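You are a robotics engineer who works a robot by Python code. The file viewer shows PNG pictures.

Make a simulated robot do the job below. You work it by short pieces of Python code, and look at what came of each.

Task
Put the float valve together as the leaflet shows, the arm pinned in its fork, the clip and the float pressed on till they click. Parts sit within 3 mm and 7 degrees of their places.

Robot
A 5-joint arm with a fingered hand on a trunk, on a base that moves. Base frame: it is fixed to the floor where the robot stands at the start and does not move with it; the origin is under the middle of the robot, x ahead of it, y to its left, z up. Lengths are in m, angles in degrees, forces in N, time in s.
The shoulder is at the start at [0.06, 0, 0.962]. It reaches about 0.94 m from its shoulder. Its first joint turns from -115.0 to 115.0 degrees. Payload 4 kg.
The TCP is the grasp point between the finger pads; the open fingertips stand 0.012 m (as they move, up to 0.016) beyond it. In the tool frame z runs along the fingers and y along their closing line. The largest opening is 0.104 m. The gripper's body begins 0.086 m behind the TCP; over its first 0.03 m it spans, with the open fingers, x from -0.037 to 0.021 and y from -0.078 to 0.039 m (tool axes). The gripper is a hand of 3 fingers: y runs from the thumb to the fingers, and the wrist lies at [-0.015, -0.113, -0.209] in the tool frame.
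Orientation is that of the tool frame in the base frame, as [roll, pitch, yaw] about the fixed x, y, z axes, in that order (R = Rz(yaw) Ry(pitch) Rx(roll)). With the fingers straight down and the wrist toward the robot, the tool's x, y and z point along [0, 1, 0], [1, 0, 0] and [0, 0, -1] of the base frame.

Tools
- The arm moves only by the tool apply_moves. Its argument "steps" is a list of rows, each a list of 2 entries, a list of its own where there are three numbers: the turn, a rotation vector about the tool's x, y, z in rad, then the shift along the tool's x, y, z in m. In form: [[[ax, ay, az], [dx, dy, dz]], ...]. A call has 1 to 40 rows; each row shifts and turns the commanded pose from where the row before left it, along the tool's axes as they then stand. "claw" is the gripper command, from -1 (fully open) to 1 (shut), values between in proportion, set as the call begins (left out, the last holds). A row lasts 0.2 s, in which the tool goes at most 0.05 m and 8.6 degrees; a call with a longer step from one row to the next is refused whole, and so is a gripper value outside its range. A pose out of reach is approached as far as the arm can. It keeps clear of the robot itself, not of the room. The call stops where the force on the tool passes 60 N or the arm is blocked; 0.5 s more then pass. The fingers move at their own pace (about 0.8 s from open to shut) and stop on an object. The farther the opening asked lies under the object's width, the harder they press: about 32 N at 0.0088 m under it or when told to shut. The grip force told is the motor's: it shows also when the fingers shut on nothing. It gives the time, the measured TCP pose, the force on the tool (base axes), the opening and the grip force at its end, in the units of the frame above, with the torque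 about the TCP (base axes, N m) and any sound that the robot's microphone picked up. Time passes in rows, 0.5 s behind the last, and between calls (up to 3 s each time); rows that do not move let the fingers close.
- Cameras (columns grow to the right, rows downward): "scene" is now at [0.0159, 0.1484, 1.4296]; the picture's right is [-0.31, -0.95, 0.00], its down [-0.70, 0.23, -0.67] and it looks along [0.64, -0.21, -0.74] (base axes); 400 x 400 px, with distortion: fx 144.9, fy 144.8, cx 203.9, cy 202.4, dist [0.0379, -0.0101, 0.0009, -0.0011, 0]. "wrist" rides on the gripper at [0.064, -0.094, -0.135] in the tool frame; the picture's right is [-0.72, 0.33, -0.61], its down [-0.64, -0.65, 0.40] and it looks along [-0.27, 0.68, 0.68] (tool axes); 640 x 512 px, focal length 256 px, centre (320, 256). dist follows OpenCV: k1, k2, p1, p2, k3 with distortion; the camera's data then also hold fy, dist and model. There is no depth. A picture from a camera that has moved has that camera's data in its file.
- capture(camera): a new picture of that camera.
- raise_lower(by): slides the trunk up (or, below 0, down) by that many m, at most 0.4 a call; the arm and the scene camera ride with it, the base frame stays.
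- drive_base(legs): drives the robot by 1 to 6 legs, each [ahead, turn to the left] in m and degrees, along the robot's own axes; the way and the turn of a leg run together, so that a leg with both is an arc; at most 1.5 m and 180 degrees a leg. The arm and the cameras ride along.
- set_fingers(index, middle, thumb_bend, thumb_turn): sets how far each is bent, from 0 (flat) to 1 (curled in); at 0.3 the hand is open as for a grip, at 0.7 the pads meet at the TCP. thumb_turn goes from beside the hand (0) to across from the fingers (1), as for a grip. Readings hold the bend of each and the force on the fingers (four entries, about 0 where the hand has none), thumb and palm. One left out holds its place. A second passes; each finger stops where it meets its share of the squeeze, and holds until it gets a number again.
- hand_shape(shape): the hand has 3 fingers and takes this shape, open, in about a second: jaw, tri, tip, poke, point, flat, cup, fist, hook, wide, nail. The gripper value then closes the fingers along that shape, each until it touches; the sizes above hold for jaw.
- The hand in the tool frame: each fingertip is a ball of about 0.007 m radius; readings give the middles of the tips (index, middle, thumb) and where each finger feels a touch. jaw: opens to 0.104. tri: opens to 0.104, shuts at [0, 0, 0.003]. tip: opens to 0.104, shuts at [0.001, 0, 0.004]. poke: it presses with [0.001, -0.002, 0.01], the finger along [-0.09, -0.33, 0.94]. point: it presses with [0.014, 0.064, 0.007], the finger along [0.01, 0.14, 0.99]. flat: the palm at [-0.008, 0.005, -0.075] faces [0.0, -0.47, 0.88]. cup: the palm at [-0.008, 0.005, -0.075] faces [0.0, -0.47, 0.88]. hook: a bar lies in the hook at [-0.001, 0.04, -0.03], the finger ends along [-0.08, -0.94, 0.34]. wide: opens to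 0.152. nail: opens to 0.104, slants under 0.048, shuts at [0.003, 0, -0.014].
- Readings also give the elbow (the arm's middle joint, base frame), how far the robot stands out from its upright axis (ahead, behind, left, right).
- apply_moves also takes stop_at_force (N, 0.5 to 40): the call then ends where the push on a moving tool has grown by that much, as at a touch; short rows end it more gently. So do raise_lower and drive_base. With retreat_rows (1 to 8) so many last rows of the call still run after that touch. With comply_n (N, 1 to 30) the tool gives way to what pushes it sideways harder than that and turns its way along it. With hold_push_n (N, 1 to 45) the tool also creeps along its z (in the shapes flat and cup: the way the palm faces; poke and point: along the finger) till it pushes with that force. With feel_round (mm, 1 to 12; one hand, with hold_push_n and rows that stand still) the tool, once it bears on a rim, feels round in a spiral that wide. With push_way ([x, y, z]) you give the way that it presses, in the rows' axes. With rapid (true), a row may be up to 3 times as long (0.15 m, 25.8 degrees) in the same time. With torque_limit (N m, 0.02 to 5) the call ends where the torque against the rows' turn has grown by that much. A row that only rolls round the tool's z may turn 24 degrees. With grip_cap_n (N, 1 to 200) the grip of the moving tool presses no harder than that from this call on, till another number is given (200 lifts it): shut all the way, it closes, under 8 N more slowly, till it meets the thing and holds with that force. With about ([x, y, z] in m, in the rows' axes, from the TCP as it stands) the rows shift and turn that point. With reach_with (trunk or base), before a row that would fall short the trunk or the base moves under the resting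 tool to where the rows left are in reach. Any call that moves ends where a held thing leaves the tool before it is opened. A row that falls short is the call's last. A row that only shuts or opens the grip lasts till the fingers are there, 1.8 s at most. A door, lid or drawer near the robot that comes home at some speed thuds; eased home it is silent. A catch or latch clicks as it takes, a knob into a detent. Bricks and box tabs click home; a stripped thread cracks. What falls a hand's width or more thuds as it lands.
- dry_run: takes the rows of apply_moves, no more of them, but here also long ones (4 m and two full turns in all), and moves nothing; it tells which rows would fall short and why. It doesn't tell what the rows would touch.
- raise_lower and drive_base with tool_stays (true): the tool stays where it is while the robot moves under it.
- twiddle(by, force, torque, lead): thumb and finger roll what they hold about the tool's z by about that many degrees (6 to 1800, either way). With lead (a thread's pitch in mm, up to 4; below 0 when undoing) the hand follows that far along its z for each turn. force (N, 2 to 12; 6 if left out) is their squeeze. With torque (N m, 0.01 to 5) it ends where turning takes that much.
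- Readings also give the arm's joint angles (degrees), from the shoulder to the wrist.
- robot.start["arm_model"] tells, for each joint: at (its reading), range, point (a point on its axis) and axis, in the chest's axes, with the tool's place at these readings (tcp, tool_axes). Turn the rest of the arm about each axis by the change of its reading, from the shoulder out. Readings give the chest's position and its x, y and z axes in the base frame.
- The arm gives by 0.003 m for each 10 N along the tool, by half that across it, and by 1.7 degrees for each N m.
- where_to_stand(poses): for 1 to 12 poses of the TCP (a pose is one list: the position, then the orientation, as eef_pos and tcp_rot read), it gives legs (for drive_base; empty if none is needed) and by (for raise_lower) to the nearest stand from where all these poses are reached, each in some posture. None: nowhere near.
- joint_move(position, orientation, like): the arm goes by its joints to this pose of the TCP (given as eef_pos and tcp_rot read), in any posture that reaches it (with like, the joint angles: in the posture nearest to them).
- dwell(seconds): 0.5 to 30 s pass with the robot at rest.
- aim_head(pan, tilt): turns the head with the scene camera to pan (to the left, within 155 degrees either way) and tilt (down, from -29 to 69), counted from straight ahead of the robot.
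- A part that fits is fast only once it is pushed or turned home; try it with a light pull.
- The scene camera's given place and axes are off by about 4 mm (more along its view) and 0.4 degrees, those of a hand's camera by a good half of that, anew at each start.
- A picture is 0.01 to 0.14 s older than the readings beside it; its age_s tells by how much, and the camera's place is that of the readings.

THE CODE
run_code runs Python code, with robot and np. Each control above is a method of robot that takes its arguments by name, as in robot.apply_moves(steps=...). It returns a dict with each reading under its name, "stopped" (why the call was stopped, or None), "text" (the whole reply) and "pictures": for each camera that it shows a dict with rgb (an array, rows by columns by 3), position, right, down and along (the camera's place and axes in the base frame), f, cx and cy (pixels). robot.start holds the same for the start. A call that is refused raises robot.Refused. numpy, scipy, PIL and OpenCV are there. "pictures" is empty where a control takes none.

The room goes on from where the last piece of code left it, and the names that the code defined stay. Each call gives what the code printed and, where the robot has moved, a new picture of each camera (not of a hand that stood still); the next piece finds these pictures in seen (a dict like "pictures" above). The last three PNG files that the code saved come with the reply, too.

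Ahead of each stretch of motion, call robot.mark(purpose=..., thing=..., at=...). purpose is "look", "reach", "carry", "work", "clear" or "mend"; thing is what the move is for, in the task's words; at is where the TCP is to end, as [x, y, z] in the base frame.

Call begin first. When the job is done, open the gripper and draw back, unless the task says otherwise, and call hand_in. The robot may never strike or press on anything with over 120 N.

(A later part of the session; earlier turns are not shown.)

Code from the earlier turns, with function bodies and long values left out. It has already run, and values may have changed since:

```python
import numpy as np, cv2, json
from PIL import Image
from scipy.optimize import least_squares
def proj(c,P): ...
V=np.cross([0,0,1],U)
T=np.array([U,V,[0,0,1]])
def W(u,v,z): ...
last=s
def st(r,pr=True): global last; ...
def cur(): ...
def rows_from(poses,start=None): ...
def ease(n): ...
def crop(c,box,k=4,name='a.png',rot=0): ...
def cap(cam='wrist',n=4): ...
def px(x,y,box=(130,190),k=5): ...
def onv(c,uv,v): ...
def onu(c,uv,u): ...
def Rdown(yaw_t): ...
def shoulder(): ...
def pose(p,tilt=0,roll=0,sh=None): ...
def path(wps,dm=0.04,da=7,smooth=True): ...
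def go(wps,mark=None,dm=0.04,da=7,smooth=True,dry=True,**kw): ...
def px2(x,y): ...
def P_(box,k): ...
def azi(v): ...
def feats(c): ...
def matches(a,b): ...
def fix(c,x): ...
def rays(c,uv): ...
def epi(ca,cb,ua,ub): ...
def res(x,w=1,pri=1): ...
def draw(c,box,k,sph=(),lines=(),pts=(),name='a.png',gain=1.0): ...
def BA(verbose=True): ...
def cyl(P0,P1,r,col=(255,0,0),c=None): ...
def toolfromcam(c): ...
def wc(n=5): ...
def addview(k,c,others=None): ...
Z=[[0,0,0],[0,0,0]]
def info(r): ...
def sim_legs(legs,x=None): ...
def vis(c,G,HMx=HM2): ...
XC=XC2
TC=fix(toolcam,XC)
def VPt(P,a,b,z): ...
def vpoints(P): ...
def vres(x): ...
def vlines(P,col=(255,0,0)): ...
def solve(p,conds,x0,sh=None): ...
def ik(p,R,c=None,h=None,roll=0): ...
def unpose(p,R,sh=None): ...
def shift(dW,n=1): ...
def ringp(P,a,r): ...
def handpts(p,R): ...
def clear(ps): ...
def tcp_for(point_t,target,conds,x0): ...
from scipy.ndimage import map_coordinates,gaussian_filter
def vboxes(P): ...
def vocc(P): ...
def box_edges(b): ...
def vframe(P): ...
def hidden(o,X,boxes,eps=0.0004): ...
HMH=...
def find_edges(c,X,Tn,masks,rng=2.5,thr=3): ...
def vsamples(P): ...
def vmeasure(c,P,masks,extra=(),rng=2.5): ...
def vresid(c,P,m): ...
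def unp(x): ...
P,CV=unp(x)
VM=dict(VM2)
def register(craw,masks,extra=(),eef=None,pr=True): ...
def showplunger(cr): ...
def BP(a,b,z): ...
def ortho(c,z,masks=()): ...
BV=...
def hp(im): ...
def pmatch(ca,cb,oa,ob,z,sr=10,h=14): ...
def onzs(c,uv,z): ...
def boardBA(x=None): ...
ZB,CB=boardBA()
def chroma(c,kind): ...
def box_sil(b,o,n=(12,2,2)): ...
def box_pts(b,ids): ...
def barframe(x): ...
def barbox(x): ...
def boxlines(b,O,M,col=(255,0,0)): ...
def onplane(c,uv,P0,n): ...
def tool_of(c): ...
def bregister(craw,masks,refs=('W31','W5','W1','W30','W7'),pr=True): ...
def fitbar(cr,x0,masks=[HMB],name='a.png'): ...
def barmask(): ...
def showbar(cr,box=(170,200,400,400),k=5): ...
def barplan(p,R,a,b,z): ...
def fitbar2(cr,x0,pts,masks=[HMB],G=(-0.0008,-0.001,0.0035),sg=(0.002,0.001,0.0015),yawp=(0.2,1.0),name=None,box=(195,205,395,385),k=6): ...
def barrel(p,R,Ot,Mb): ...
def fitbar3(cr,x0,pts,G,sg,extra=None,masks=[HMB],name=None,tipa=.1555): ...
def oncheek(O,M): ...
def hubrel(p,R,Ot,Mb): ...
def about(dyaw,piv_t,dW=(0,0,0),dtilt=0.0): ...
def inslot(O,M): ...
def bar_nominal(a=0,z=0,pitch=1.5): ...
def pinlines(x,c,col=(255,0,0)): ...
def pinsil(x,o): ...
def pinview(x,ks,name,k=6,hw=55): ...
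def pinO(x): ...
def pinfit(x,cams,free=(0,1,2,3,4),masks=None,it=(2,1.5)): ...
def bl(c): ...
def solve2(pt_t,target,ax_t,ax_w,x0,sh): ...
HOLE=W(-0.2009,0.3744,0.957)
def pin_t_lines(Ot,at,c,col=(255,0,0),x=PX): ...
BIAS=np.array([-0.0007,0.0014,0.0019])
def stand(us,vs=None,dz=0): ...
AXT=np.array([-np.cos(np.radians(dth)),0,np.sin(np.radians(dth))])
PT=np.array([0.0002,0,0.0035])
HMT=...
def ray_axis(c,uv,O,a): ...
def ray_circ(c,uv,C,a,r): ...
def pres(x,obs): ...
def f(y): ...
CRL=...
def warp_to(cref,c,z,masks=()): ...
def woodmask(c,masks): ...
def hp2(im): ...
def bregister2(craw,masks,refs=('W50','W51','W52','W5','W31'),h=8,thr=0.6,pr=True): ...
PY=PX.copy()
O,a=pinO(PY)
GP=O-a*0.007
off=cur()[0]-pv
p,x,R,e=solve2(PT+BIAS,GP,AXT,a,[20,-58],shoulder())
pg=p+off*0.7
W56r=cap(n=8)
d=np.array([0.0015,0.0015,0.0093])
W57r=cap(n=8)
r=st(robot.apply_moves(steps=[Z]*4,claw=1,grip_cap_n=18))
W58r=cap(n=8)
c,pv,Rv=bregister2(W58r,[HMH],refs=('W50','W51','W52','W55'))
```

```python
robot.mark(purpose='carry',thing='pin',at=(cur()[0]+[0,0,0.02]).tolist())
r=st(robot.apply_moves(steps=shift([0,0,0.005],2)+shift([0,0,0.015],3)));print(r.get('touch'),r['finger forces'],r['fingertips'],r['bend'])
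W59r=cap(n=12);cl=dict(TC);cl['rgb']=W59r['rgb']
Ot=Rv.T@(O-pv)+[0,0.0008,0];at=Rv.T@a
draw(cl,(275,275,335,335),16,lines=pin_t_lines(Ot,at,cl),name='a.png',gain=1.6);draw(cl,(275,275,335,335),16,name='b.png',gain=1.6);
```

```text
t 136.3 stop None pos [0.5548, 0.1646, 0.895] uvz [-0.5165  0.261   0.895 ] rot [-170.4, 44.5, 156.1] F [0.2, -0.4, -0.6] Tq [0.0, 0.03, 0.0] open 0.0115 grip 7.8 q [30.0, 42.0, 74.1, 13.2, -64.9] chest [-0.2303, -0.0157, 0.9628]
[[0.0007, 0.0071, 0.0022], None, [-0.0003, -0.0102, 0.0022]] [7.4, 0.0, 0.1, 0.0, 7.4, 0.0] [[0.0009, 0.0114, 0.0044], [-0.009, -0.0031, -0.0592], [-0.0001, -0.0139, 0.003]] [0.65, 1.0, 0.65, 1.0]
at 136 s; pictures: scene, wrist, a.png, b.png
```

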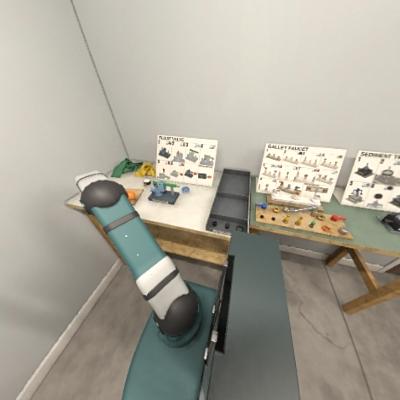

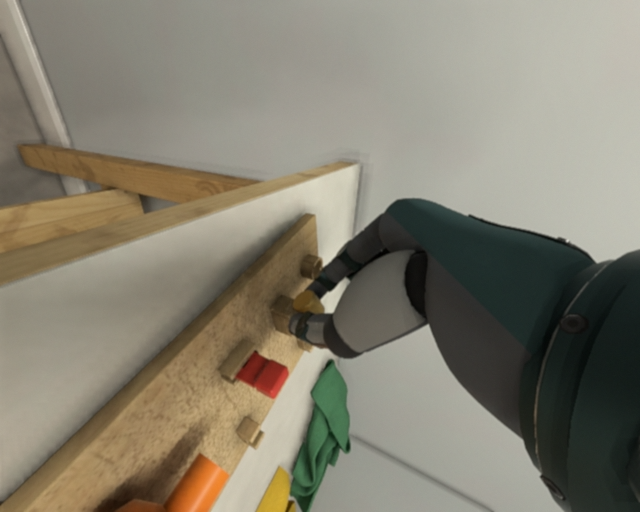

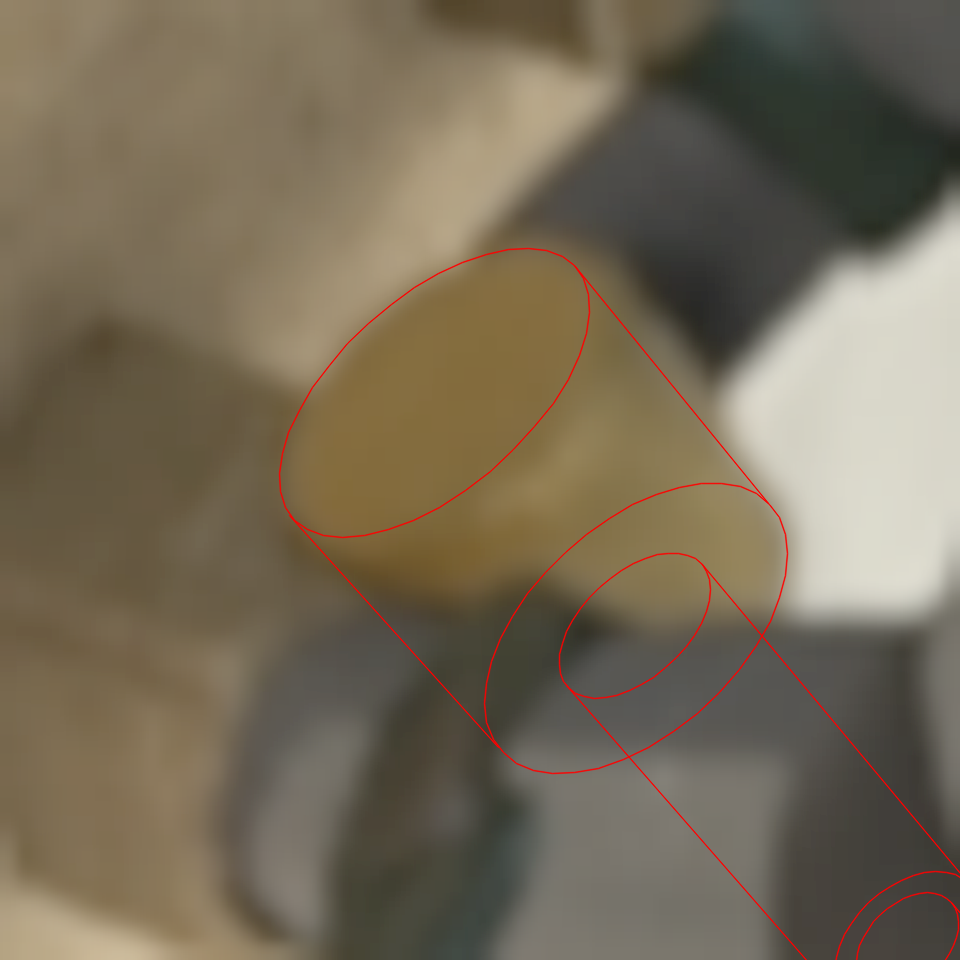

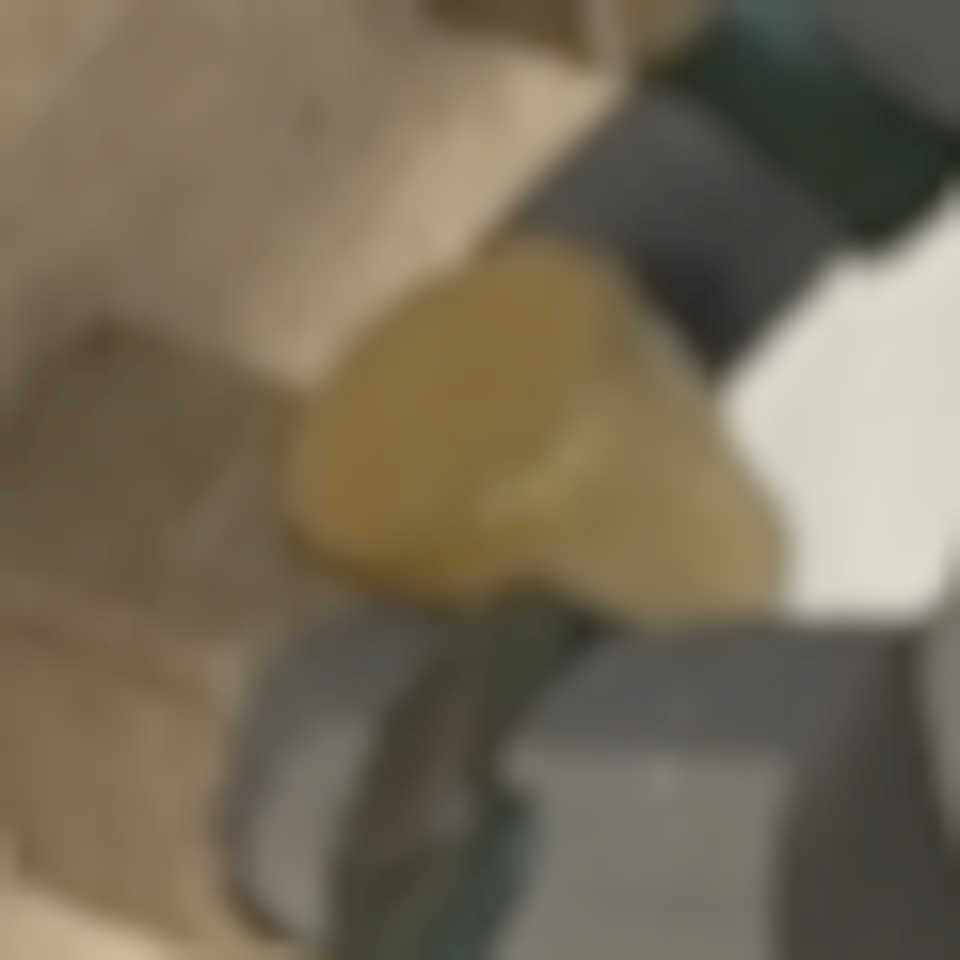

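```python
print(Ot*1000,at)
Ot=Ot+[-0.0002,0.0002,-0.0002]
TIPT=Ot+at*0.0363
p,x,R,e=solve2(TIPT,HOLE-V*0.010,at,V,[-20,-60],shoulder());print(T@p,x,e,ik(p,R,roll=x[1]))
p0,R0=cur();t0,r0,_=unpose(p0,R0)
wps=[(W(-0.49,0.258,0.935),t0-6,r0),(W(-0.38,0.265,0.962),t0-20,r0),(W(-0.25,0.29,0.962),x[0]+2,x[1]),(p,x[0],x[1])]
ps=path(wps,0.02,4);print(len(ps))
for P_k,R_k in ps[::2]:
    hp_=handpts(P_k,R_k);print((T@P_k).round(3),(T@(P_k+R_k@TIPT)).round(3),'min z over table',round(min([q[2]-r for q,r in hp_ if q[1]+r>0.185]),3),'cam',hp_[-1][0].round(3))
```

```text
[-7.708   1.6569  6.6966] [-0.9647 -0.0063  0.2631]
[-0.2012  0.3188  0.9616] [-22.0379 -61.7077] 2.2210607326581232e-07 [ 52.4  25.4  79.7  59.9 -61.7]
22
[-0.513  0.26   0.904] [-0.528  0.299  0.922] min z over table 0.915 cam [-0.39   0.15   0.969]
[-0.5    0.259  0.925] [-0.516  0.299  0.941] min z over table 0.936 cam [-0.381  0.149  0.998]
[-0.48   0.258  0.94 ] [-0.497  0.298  0.954] min z over table 0.951 cam [-0.367  0.149  1.023]
[-0.448  0.259  0.952] [-0.464  0.3    0.963] min z over table 0.962 cam [-0.344  0.151  1.046]
[-0.408  0.262  0.96 ] [-0.423  0.304  0.968] min z over table 0.97 cam [-0.314  0.155  1.066]
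[-0.367  0.267  0.962] [-0.38   0.31   0.967] min z over table 0.971 cam [-0.285  0.162  1.079]
[-0.325  0.271  0.962] [-0.336  0.316  0.964] min z over table 0.971 cam [-0.258  0.169  1.09 ]
[-0.287  0.278  0.962] [-0.294  0.323  0.961] min z over table 0.971 cam [-0.234  0.179  1.099]
[-0.254  0.288  0.962] [-0.259  0.334  0.959] min z over table 0.97 cam [-0.212  0.191  1.104]
[-0.228  0.301  0.962] [-0.231  0.347  0.958] min z over table 0.97 cam [-0.193  0.205  1.106]
[-0.209  0.314  0.962] [-0.209  0.359  0.957] min z over table 0.97 cam [-0.178  0.217  1.107]
at 136 s; pictures: none, as the robot has not moved
```

```python
r=go(wps,mark=('carry','pin'),dm=0.018,da=3.5);print(r.get('touch'),r['finger forces'],r['fingertips'])
W60r=cap(n=12);cl['rgb']=W60r['rgb']
draw(cl,(275,275,335,335),16,lines=pin_t_lines(Ot,at,cl),name='a.png',gain=1.6)
c=fix(W60r,XC);draw(c,(200,220,460,480),4,lines=vlines(VM),name='b.png',gain=1.3);
```

```text
t 141.5 stop None pos [0.3662, -0.0955, 0.9627] uvz [-0.2008  0.3208  0.9627] rot [-150.1, 13.0, 141.4] F [-0.4, -0.3, -0.3] Tq [-0.02, 0.01, -0.02] open 0.0116 grip 8.4 q [52.3, 25.7, 79.1, 60.5, -61.9] chest [-0.2303, -0.0159, 0.9628]
 rows 24 err mm [0.4 2.  1.1] deg [ 0.1  0.  -0.3]
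[[0.0013, 0.0088, 0.0029], None, [0.0015, -0.0086, 0.002]] [7.3, 0.0, 0.0, 0.0, 7.3, 0.0] [[0.0009, 0.0114, 0.0044], [-0.009, -0.0031, -0.0592], [0.001, -0.0144, 0.0034]]
at 141 s; pictures: scene, wrist, a.png, b.png
```

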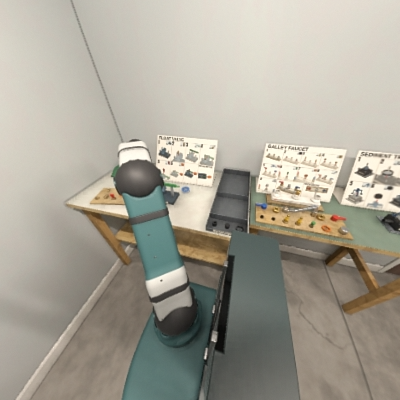

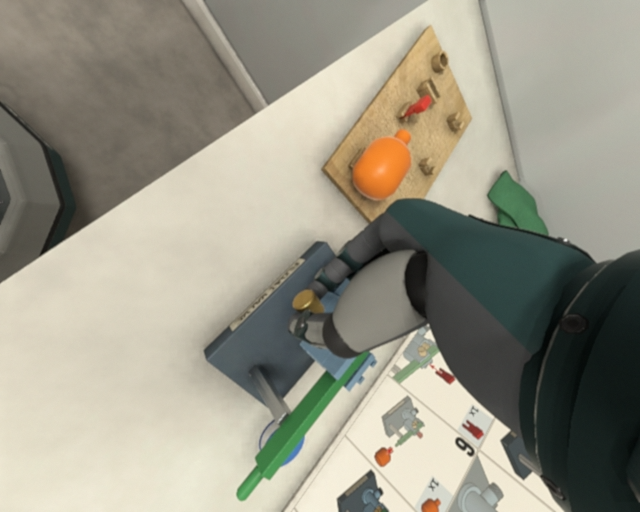

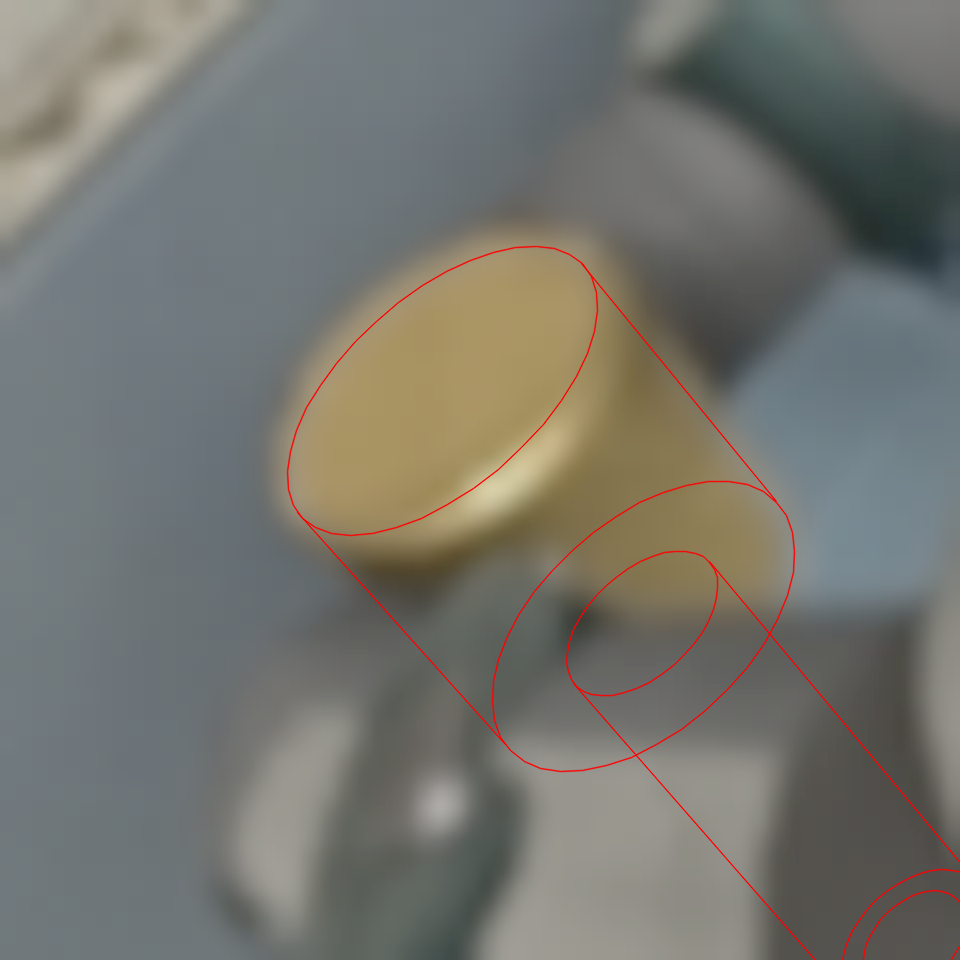

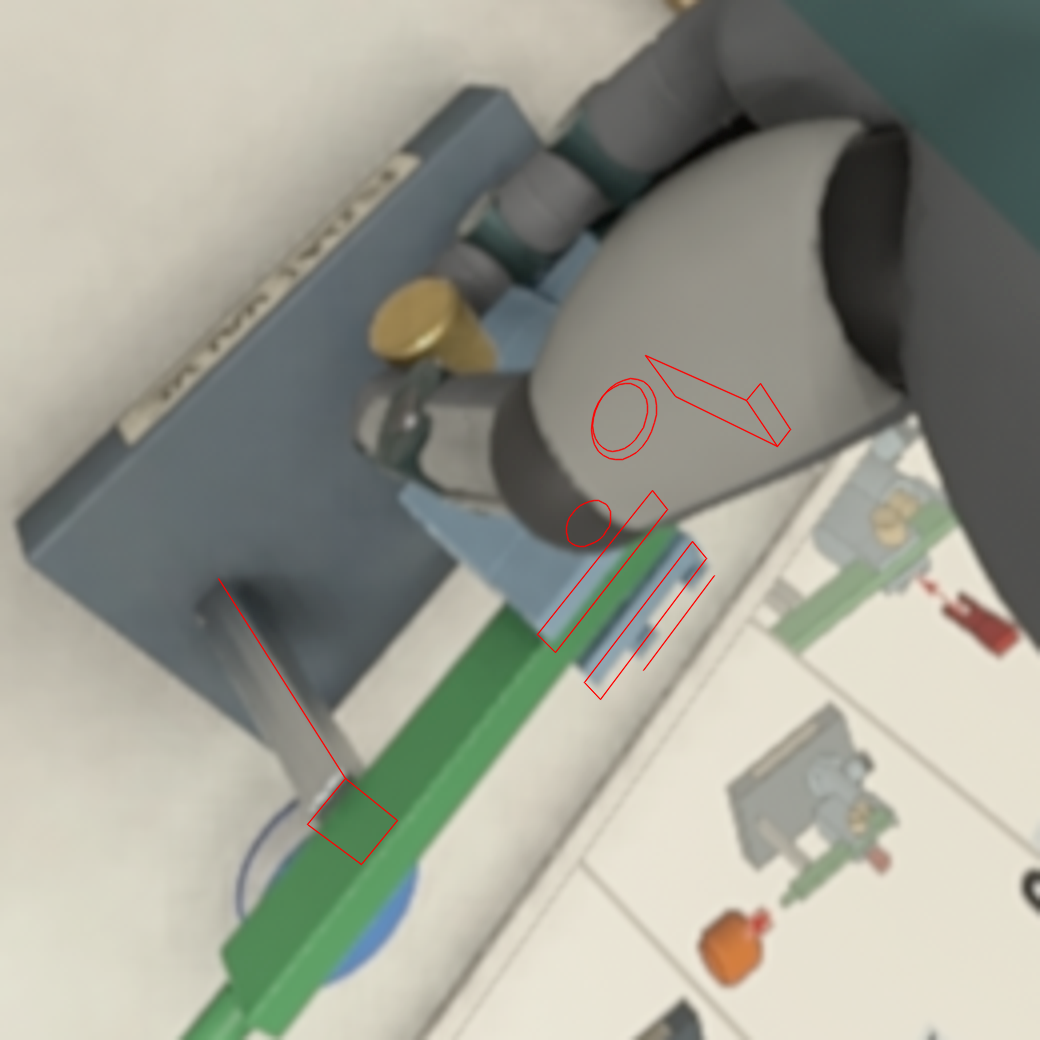

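```python
HMP=np.array([[286,326],[290,290],[305,280],[318,270],[335,245],[385,205],[400,195],[640,200],[640,512],[540,512],[505,410],[430,327],[352,360],[335,357],[318,350],[300,342]],np.float32)
def armmask(c):
    f=c['rgb'].astype(float);m=((f[...,1]>1.35*f[...,0])&(f[...,1]>1.3*f[...,2])&(f[...,1]>45)).astype(np.uint8);n,lab,stt,_=cv2.connectedComponentsWithStats(m);out=[]
    for i in range(1,n):
        if stt[i,4]>60: out.append(max(cv2.findContours((lab==i).astype(np.uint8),cv2.RETR_EXTERNAL,cv2.CHAIN_APPROX_SIMPLE)[0],key=len).reshape(-1,2).astype(np.float32))
    return out
def vreg(craw,masks,d0=(0,0,0),sp=2.0,sr=0.2,pr=True):
    c0=fix(craw,XC);c0['position']=c0['position']+W(*d0);x=np.zeros(6);sc=np.array([sp]*3+[sr]*3)
    for rg in (4.5,3.5,2.5,1.75):
        m=vmeasure(fix(c0,np.r_[x,0]),VM,masks,(),rg)
        r=least_squares(lambda x:np.r_[vresid(fix(c0,np.r_[x,0]),VM,m)/0.4,x/sc],x,x_scale=sc,loss='soft_l1');x=r.x
    c=fix(c0,np.r_[x,0]);p,R=tool_of(c)
    if pr: print('vreg n',len(m[0]),'med',np.median(np.abs(vresid(c,VM,m))).round(2),x.round(2),'tool',T@p,'diff',T@(p-cur()[0])*1000)
    return c,p,R
for d0 in ((0,0,0),(0.001,-0.002,-0.001),(0,-0.002,0.002)):
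    c,pv,Rv=vreg(W60r,[HMP]+armmask(W60r),d0)
print('tip rel hole',T@(pv+Rv@TIPT-HOLE)*1000,'axis',T@(Rv@at))
PL=[([VPt(VM,VM[a_],VM[b_],VM['zpl']) for a_,b_ in (('ql','qb'),('ql','qf'),('qr','qf'),('qr','qb'))],(255,255,0))]
draw(c,(200,220,460,480),4,lines=vlines(VM)+PL+pin_t_lines(pv+Rv@Ot,Rv@at,c,(0,255,255)),name='b.png',gain=1.3);
```

```text
vreg n 88 med 0.22 [ 1.68 -0.7  -0.51 -0.45 -0.24  0.13] tool [-0.2004  0.3205  0.9623] diff [ 0.4033 -0.2929 -0.3952]
vreg n 88 med 0.22 [ 3.86  0.14 -0.2  -0.46 -0.22  0.13] tool [-0.2004  0.3204  0.9623] diff [ 0.3969 -0.34   -0.3799]
vreg n 88 med 0.22 [ 1.63  0.43  1.97 -0.46 -0.22  0.13] tool [-0.2004  0.3204  0.9624] diff [ 0.3968 -0.378  -0.3421]
tip rel hole [ 0.9537 -8.3815  0.8394] axis [0.0021 1.     0.0015]
at 141 s; pictures: b.png
```

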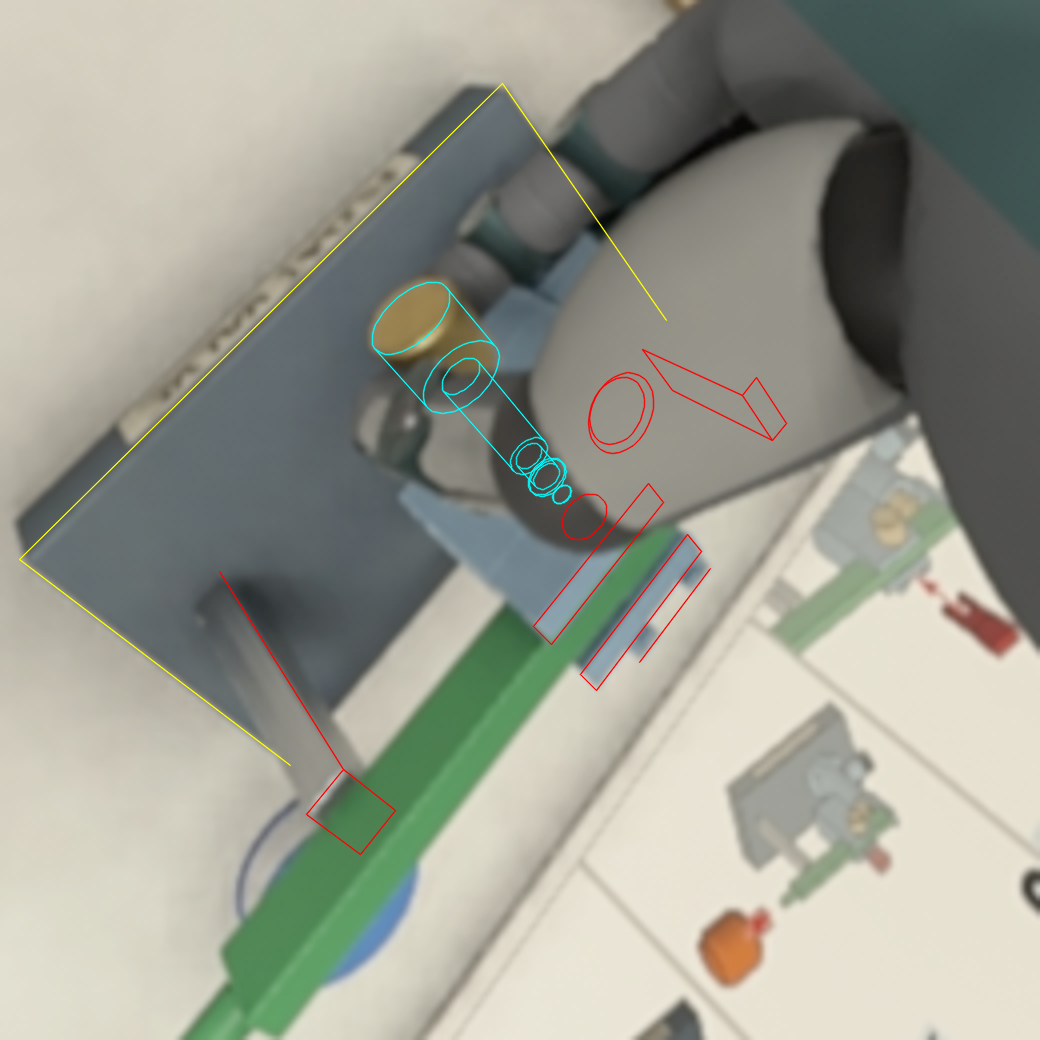

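```python
from scipy.spatial import ConvexHull
def head_pts(O,a,fr=0.001,L=0.016,R=0.008):
    e1=np.cross(a,[0.3,0.5,0.8]);e1/=np.linalg.norm(e1);e2=np.cross(a,e1);t=np.linspace(0,2*np.pi,120,endpoint=False)[:,None];ring=np.cos(t)*e1+np.sin(t)*e2;P=[]
    for ph in np.linspace(0,np.pi/2,5):
        r=R-fr+fr*np.cos(ph);s=fr-fr*np.sin(ph);P+=[O-a*s+r*ring,O-a*(L-s)+r*ring]
    return np.vstack(P)
def hull_d(c,P,uv):
    eq=ConvexHull(proj(c,P)).equations;return (uv@eq[:,:2].T+eq[:,2]).max(1)
def head_edges(c,O,a,keep,kind='ch'):
    q=proj(c,head_pts(O,a));hl=q[ConvexHull(q).vertices];hl=np.vstack([hl,hl[:1]]);s=np.r_[0,np.cumsum(np.linalg.norm(np.diff(hl,axis=0),axis=1))];ss=np.arange(0,s[-1],1.0)
    P=np.stack([np.interp(ss,s,hl[:,i]) for i in (0,1)],1);tg=np.roll(P,-1,0)-np.roll(P,1,0);tg/=np.linalg.norm(tg,axis=1)[:,None];n=np.stack([tg[:,1],-tg[:,0]],1)
    f=c['rgb'].astype(float);ds=np.arange(-3,3.01,.125);out=[]
    for p_,n_ in zip(P,n):
        if not keep(p_): continue
        qq=p_+n_*ds[:,None]-.5;pr=np.stack([map_coordinates(f[...,ch],[qq[:,1],qq[:,0]],order=3) for ch in range(3)],1)
        g=pr[:,0]-pr[:,2];gi,go_=g[2:8].mean(),g[-6:].mean()
        if gi-go_<20: continue
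        h=(gi+go_)/2;i=np.where((g[:-1]>=h)&(g[1:]<h))[0]
        if len(i)==1: i=i[0];out.append(p_+n_*(ds[i]+.125*(g[i]-h)/(g[i]-g[i+1])))
    return np.array(out)
def headfit(c,O,a,keep,pr=True,dil=None):
    C=O-a*0.008;vw=(C-c['position'])/np.linalg.norm(C-c['position']);e1=np.cross(vw,a);e1/=np.linalg.norm(e1);e2=np.cross(e1,vw);e3=np.cross(e1,a)
    def mk(y):
        a2=a+np.radians(y[2])*e1+np.radians(y[3])*e3;a2/=np.linalg.norm(a2);return C+y[0]*1e-3*e1+y[1]*1e-3*e2+a2*0.008,a2
    y=np.zeros(5)
    for it in range(2):
        uv=head_edges(c,*mk(y),keep)
        r=least_squares(lambda y:np.r_[(hull_d(c,head_pts(*mk(y)),uv)-y[4])/0.15,y[2:4]/8,[0 if dil is None else (y[4]-dil)/0.02]],y,loss='soft_l1',diff_step=None,x_scale=[1,1,3,3,.3]);y=r.x
    if pr: print(len(uv),'y',y.round(2),'rms px',(np.sqrt(np.mean(r.fun[:-3]**2))*.15).round(2),'sd',np.sqrt(np.diag(np.linalg.pinv(r.jac.T@r.jac))).round(2),'e1',e1.round(2),'e3',e3.round(2))
    return mk(y)+(uv,)
keep=lambda p:(p[1]<307.5) or (p[0]>318 and p[1]<311)
ims=[]
for raw in (W59r,W60r):
    cl['rgb']=raw['rgb'];O2,a2,uv=headfit(cl,Ot,at,keep);print(O2*1000,a2,'tip',(O2+a2*0.0363-TIPT)*1000)
    im=draw(cl,(285,282,335,322),14,lines=pin_t_lines(O2,a2,cl),name=None,gain=1.4)
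    for q in uv: cv2.circle(im,tuple(((q-[285,282])*14).round().astype(int)),2,(0,255,0),-1)
    ims.append(im)
for k in ('W56','W57'):
    c_=CB[k];O2,a2,uv=headfit(c_,O,a,lambda p:p[1]<318);print(k,T@O2,T@a2,T@a)
    im=draw(c_,(280,285,330,325),14,lines=pin_t_lines(O2,a2,c_),name=None,gain=1.4)
    for q in uv: cv2.circle(im,tuple(((q-[280,285])*14).round().astype(int)),2,(0,255,0),-1)
    ims.append(im)
Image.fromarray(np.vstack([np.hstack(ims[:2]),np.hstack(ims[2:])])).save('a.png')
```

```text
38 y [ 0.12 -0.09  3.62 -6.06  0.38] rms px 0.18 sd [0.06 0.08 0.49 2.98 0.09] e1 [ 0.17 -0.77  0.61] e3 [-0.2  -0.63 -0.75]
[-7.4932  1.9422  7.5017] [-0.9258  0.0116  0.3778] tip [1.8278 0.7366 5.1681]
54 y [-0.04 -0.51  1.28 -3.79  0.43] rms px 0.08 sd [0.04 0.06 0.32 1.35 0.05] e1 [ 0.17 -0.77  0.61] e3 [-0.2  -0.63 -0.75]
[-7.2882  2.2631  7.0656] [-0.9454  0.0181  0.3254] tip [1.3215 1.2937 2.8291]
36 y [  0.05   0.08   0.46 -26.97   0.14] rms px 0.19 sd [0.08 0.05 0.75 2.48 0.11] e1 [-0.18 -0.89 -0.43] e3 [-0.6  -0.25  0.76]
W56 [-0.5192  0.2681  0.8716] [-0.5217  0.8449  0.1186] [-0.2954  0.8196  0.4909]
46 y [-0.58 -0.45  0.74  7.03  0.48] rms px 0.2 sd [0.04 0.04 0.57 0.89 0.05] e1 [-0.16 -0.88 -0.45] e3 [-0.61 -0.27  0.75]
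W57 [-0.5171  0.2671  0.8751] [-0.2074  0.7933  0.5724] [-0.2954  0.8196  0.4909]
at 141 s; pictures: a.png
```

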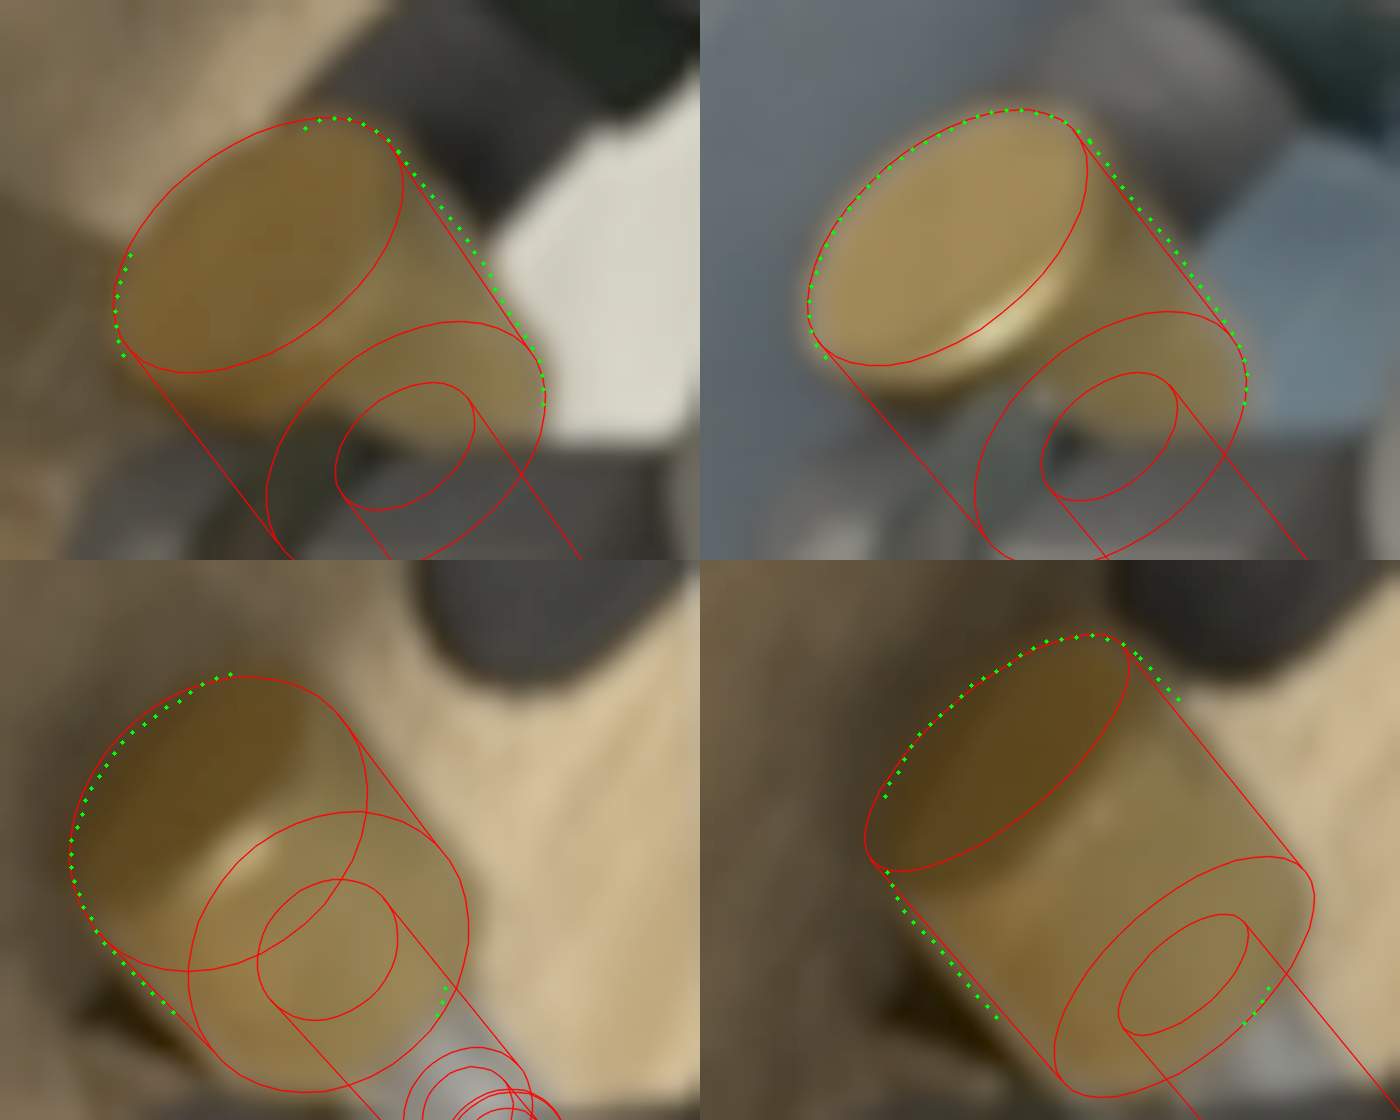

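```python
CV['W60']=c
cl['rgb']=W60r['rgb'];O60,a60,uv=headfit(cl,Ot,at,keep,pr=False)
def goline(dW,n,ax_t=None,ax_w=None,**kw):
    """straight world shift that keeps a tool axis on a world direction"""
    p0,R0=cur();t0,r0,_=unpose(p0,R0);p0,R0=pose(p0,t0,r0);ps=[];x=[t0,r0]
    if ax_w is None: ax_w=R0@ax_t
    for d in (dW if isinstance(dW,list) else [np.array(dW)*(i+1)/n for i in range(n)]):
        p=p0+d;x=solve(p,lambda Q:Q@ax_t-ax_w,x);ps.append(pose(p,*x))
    r=st(robot.apply_moves(steps=rows_from(ps,(p0,R0)),**kw));print(' moved',(T@(cur()[0]-p0)*1000).round(1),'F uvz',(T@np.array(r['ft_force'])).round(1),r.get('touch'),r['finger forces'],[l for l in r['text'].split('\n') if 'sound' in l or 'hear' in l]);return r
def pinlook(name='a.png'):
    raw=cap(n=10);c,pv,Rv=vreg(raw,[HMP]+armmask(raw));cl=dict(TC);cl['rgb']=raw['rgb'];O2,a2,uv=headfit(cl,O60,a60,keep)
    print('tip rel hole',(T@(pv+Rv@(O2+a2*0.0363)-HOLE)*1000).round(1),'shoulder',(T@(pv+Rv@O2-HOLE)*1000).round(1),'axis',(T@(Rv@a2)).round(3))
    draw(c,(260,260,400,400),7,lines=vlines(VM)+pin_t_lines(pv+Rv@O2,Rv@a2,c,(0,255,255)),name=name,gain=1.3);return raw,c,pv,Rv,O2,a2
robot.mark(purpose='carry',thing='pin',at=(cur()[0]+W(-0.001,0.018,0.0007)).tolist())
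r=goline([W(-0.001,0.004,0.0007),W(-0.001,0.007,0.0007)]+[W(-0.001,0.007+0.0022*i,0.0007) for i in range(1,6)],0,at,stop_at_force=3)
W61r,c,pv,Rv,O2,a2=pinlook()
```

```text
t 143.2 stop None pos [0.3792, -0.1072, 0.9623] uvz [-0.2023  0.3382  0.9623] rot [-149.9, 12.9, 141.4] F [0.1, -0.3, -0.1] Tq [-0.01, 0.02, 0.01] open 0.0116 grip 8.1 q [53.2, 28.6, 74.7, 62.1, -62.8] chest [-0.2304, -0.0157, 0.9628]
 moved [-1.4 17.4 -0.4] F uvz [ 0.1  0.3 -0.1] [[0.0009, 0.0076, 0.0031], None, [0.0007, -0.0096, 0.0022]] [7.6, 0.1, 0.0, 0.1, 7.1, 0.1] []
vreg n 79 med 0.27 [-0.16 -0.07 -1.09 -0.37 -0.12 -0.02] tool [-0.2015  0.3378  0.9622] diff [ 0.7688 -0.3517 -0.1129]
54 y [-0.07 -0.05 -1.26  3.86  0.39] rms px 0.12 sd [0.04 0.07 0.32 1.32 0.05] e1 [ 0.2  -0.76  0.61] e3 [-0.26 -0.64 -0.72]
tip rel hole [-0.2  8.6  0.4] shoulder [ -0.3 -27.7   0.3] axis [0.004 1.    0.003]
at 143 s; pictures: scene, wrist, a.png
```

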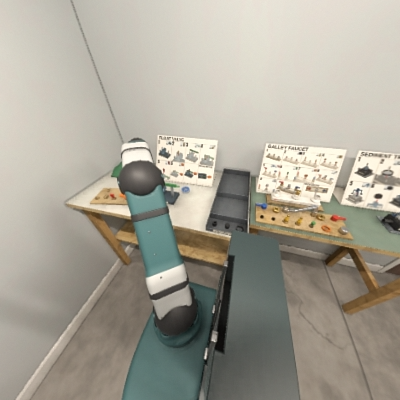

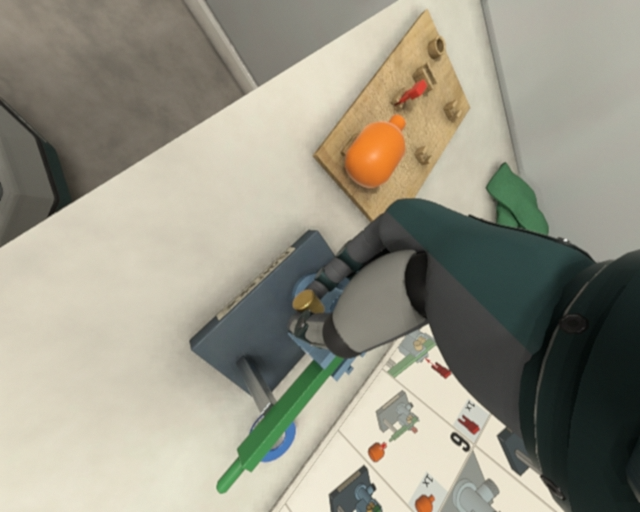

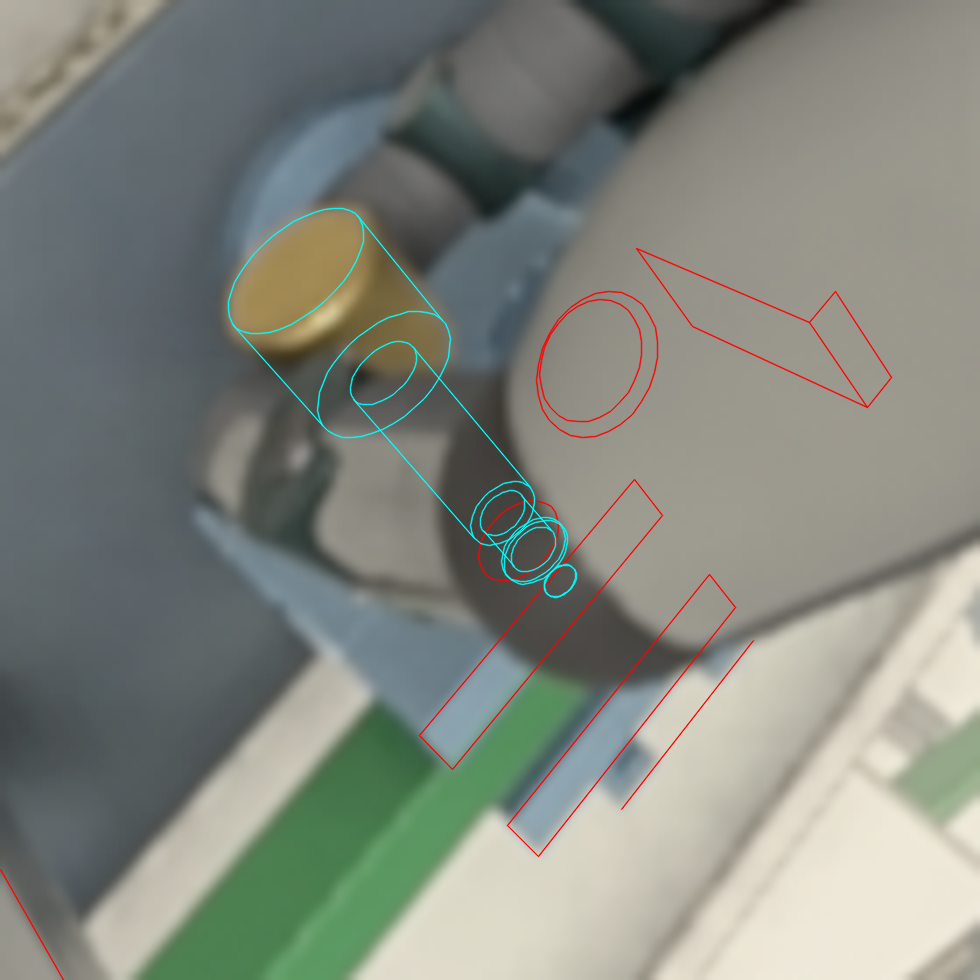

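```python
robot.mark(purpose='work',thing='pin',at=(cur()[0]+W(0,0.0277,0)).tolist())
r=goline([W(0.0002,0.0024*i,-0.0003) for i in range(1,13)],0,at,stop_at_force=3.5)
W62r,c,pv,Rv,O2,a2=pinlook()
```

```text
t 145.5 stop stopped in row 9: the force on the tool changed by as much as was asked; the commanded pose now lies on the row's line, as far along as the tool got pos [0.3893, -0.1193, 0.9616] uvz [-0.2013  0.3539  0.9616] rot [-149.7, 13.1, 141.4] F [0.2, -0.5, -2.8] Tq [0.02, 0.0, 0.06] open 0.0123 grip 11.9 q [54.1, 31.1, 70.7, 63.5, -63.7] chest [-0.2309, -0.0175, 0.9626]
 moved [ 1.  15.7 -0.7] F uvz [ 0.2  0.5 -2.8] [[0.0002, 0.0077, 0.0032], None, [0.0006, -0.0085, 0.0021]] [11.7, 0.0, 0.0, 0.0, 10.1, 0.1] []
vreg n 78 med 0.22 [ 0.58 -0.1  -0.03 -0.46 -0.13  0.05] tool [-0.2018  0.354   0.9615] diff [-0.4978  0.1002 -0.0609]
55 y [-0.3   0.04 -1.18  2.84  0.25] rms px 0.21 sd [0.04 0.08 0.34 1.68 0.06] e1 [ 0.2  -0.76  0.61] e3 [-0.26 -0.64 -0.72]
tip rel hole [-0.8 24.9 -0.8] shoulder [ -0.8 -11.4  -0.3] axis [ 0.002  1.    -0.012]
at 145 s; pictures: scene, wrist, a.png
```

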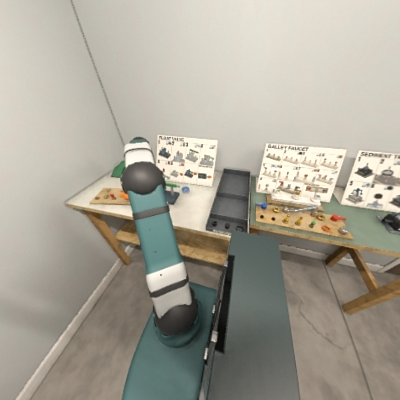

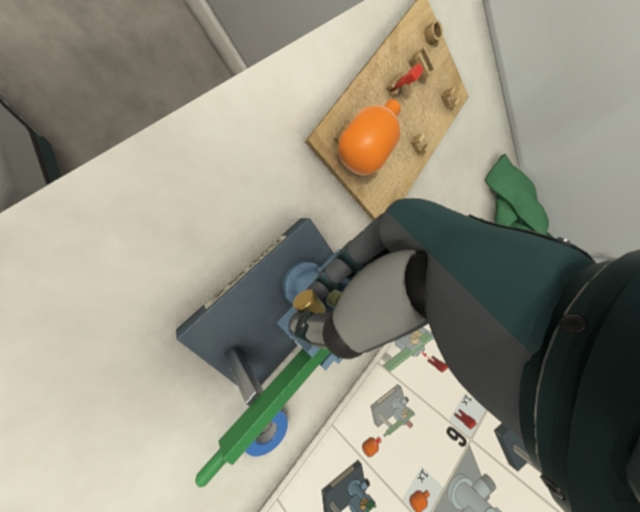

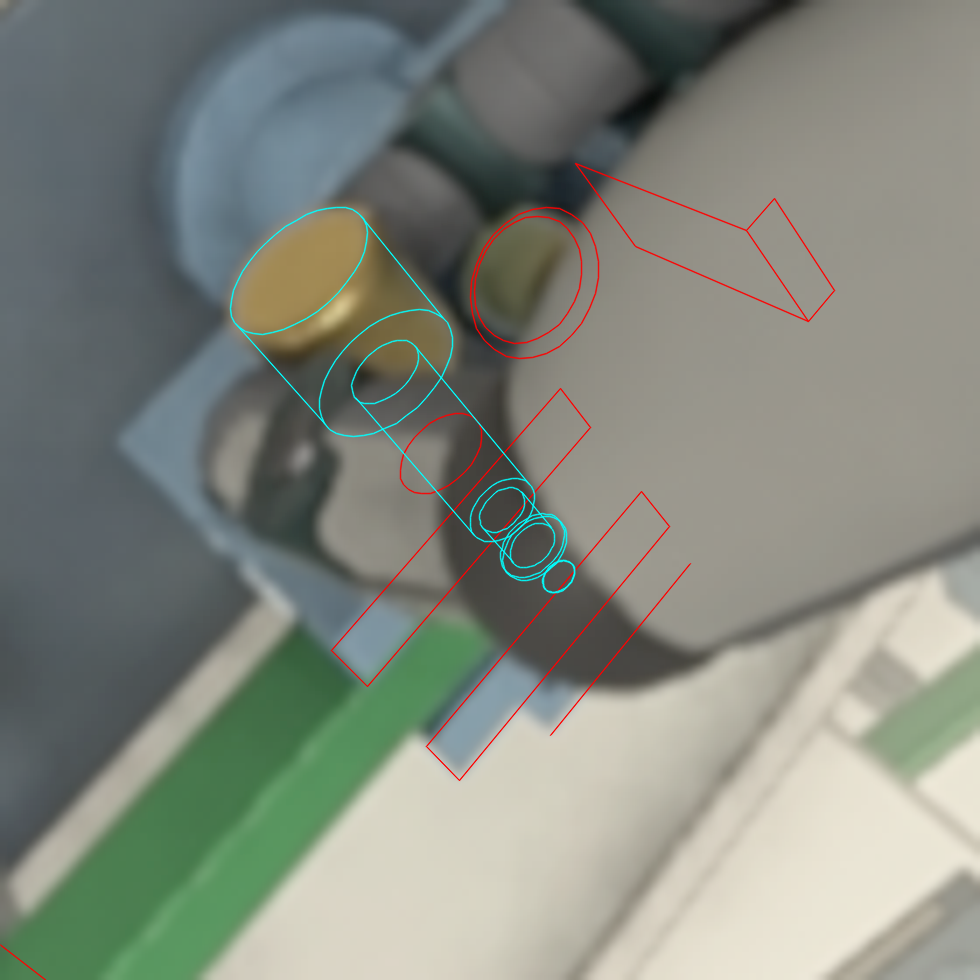

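```python
r=goline([W(0.0001,0.0004,-0.0009)]+[W(0.0002,0.0004+0.002*i,-0.0009) for i in range(1,7)],0,at,stop_at_force=5)
W63r,c,pv,Rv,O2,a2=pinlook()
```

```text
t 147.5 stop stopped in row 7: the force on the tool changed by as much as was asked; the commanded pose now lies on the row's line, as far along as the tool got pos [0.397, -0.1245, 0.9595] uvz [-0.2033  0.363   0.9595] rot [-149.4, 13.0, 141.5] F [-0.3, 1.6, -2.8] Tq [0.06, 0.0, -0.01] open 0.0109 grip 16.1 q [54.5, 32.6, 68.5, 64.3, -64.1] chest [-0.231, -0.0174, 0.9626]
 moved [-2.   9.1 -2.1] F uvz [-0.9 -1.4 -2.8] [[0.0, 0.0075, 0.0029], None, [0.0014, -0.0086, 0.0026]] [15.8, 0.0, 0.1, 0.1, 14.1, 0.0] []
vreg n 77 med 0.22 [ 0.86 -0.76 -0.36 -0.47 -0.16  0.11] tool [-0.2021  0.3623  0.9607] diff [ 1.2257 -0.6859  1.1554]
55 y [-0.31 -0.2  -0.56  2.78  0.21] rms px 0.16 sd [0.03 0.06 0.31 1.35 0.05] e1 [ 0.2  -0.76  0.61] e3 [-0.26 -0.64 -0.72]
tip rel hole [-0.6 33.  -1.8] shoulder [-1.1 -3.3 -1.3] axis [ 0.013  1.    -0.013]
at 148 s; pictures: scene, wrist, a.png
```

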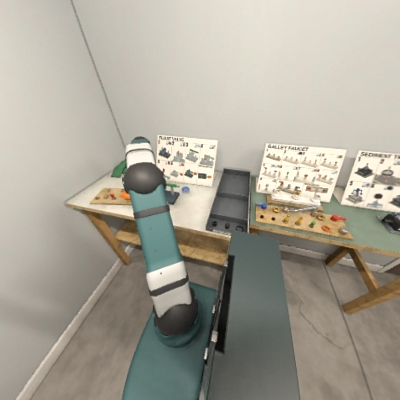

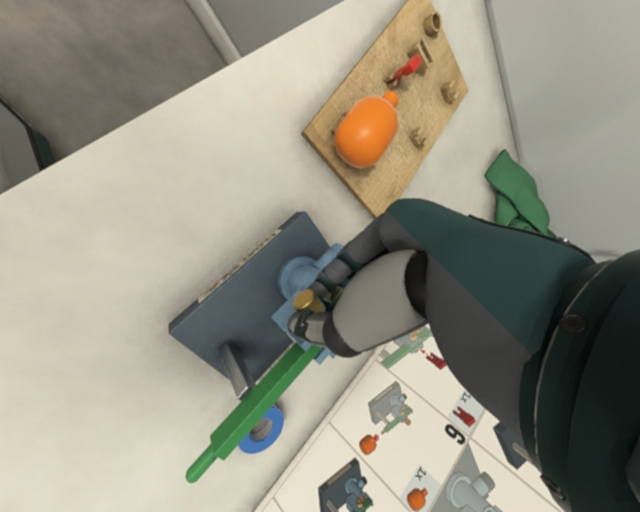

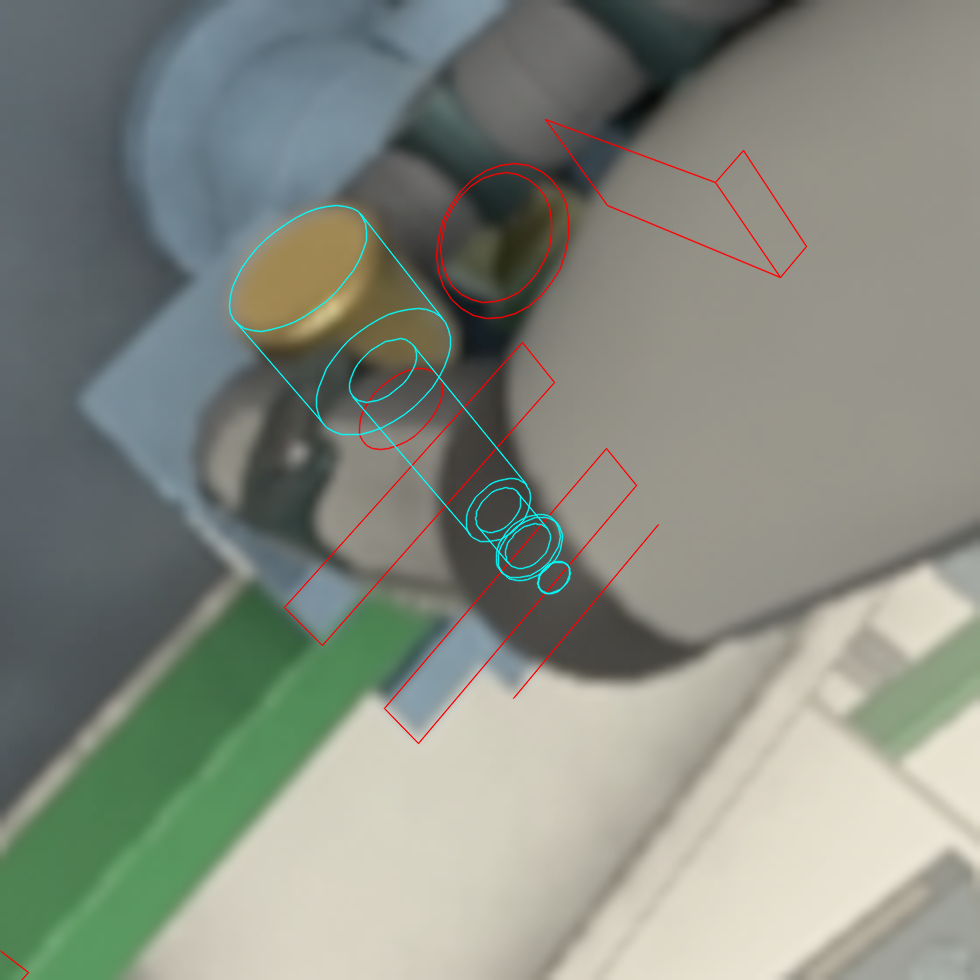

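```python
r=goline([W(-0.0002,0.001*i,-0.0005) for i in range(1,8)],0,at,stop_at_force=8)
W64r,c,pv,Rv,O2,a2=pinlook()
```

```text
t 149.2 stop None pos [0.3992, -0.1292, 0.9613] uvz [-0.2017  0.3679  0.9613] rot [-149.2, 12.9, 141.3] F [-5.4, 3.9, -2.0] Tq [-0.01, 0.02, -0.06] open 0.0109 grip 18.5 q [55.0, 33.8, 66.7, 65.3, -64.4] chest [-0.2314, -0.0172, 0.9626]
 moved [1.6 4.9 1.8] F uvz [ 1.3 -6.5 -2. ] [[0.0068, 0.0079, 0.003], None, [0.0019, -0.0092, 0.0039]] [16.6, 0.0, 0.0, 0.0, 19.8, 0.1] []
vreg n 69 med 0.24 [ 0.26 -0.29 -0.41 -0.53 -0.07  0.07] tool [-0.2005  0.3678  0.9611] diff [ 1.2134 -0.1315 -0.2059]
56 y [-1.06 -2.06 -2.82 -2.01  0.12] rms px 0.3 sd [0.04 0.07 0.42 1.47 0.07] e1 [ 0.2  -0.76  0.61] e3 [-0.26 -0.64 -0.72]
tip rel hole [-2.2 36.7 -5.8] shoulder [-0.8  0.6 -2.4] axis [-0.038  0.995 -0.092]
at 149 s; pictures: scene, wrist, a.png
```

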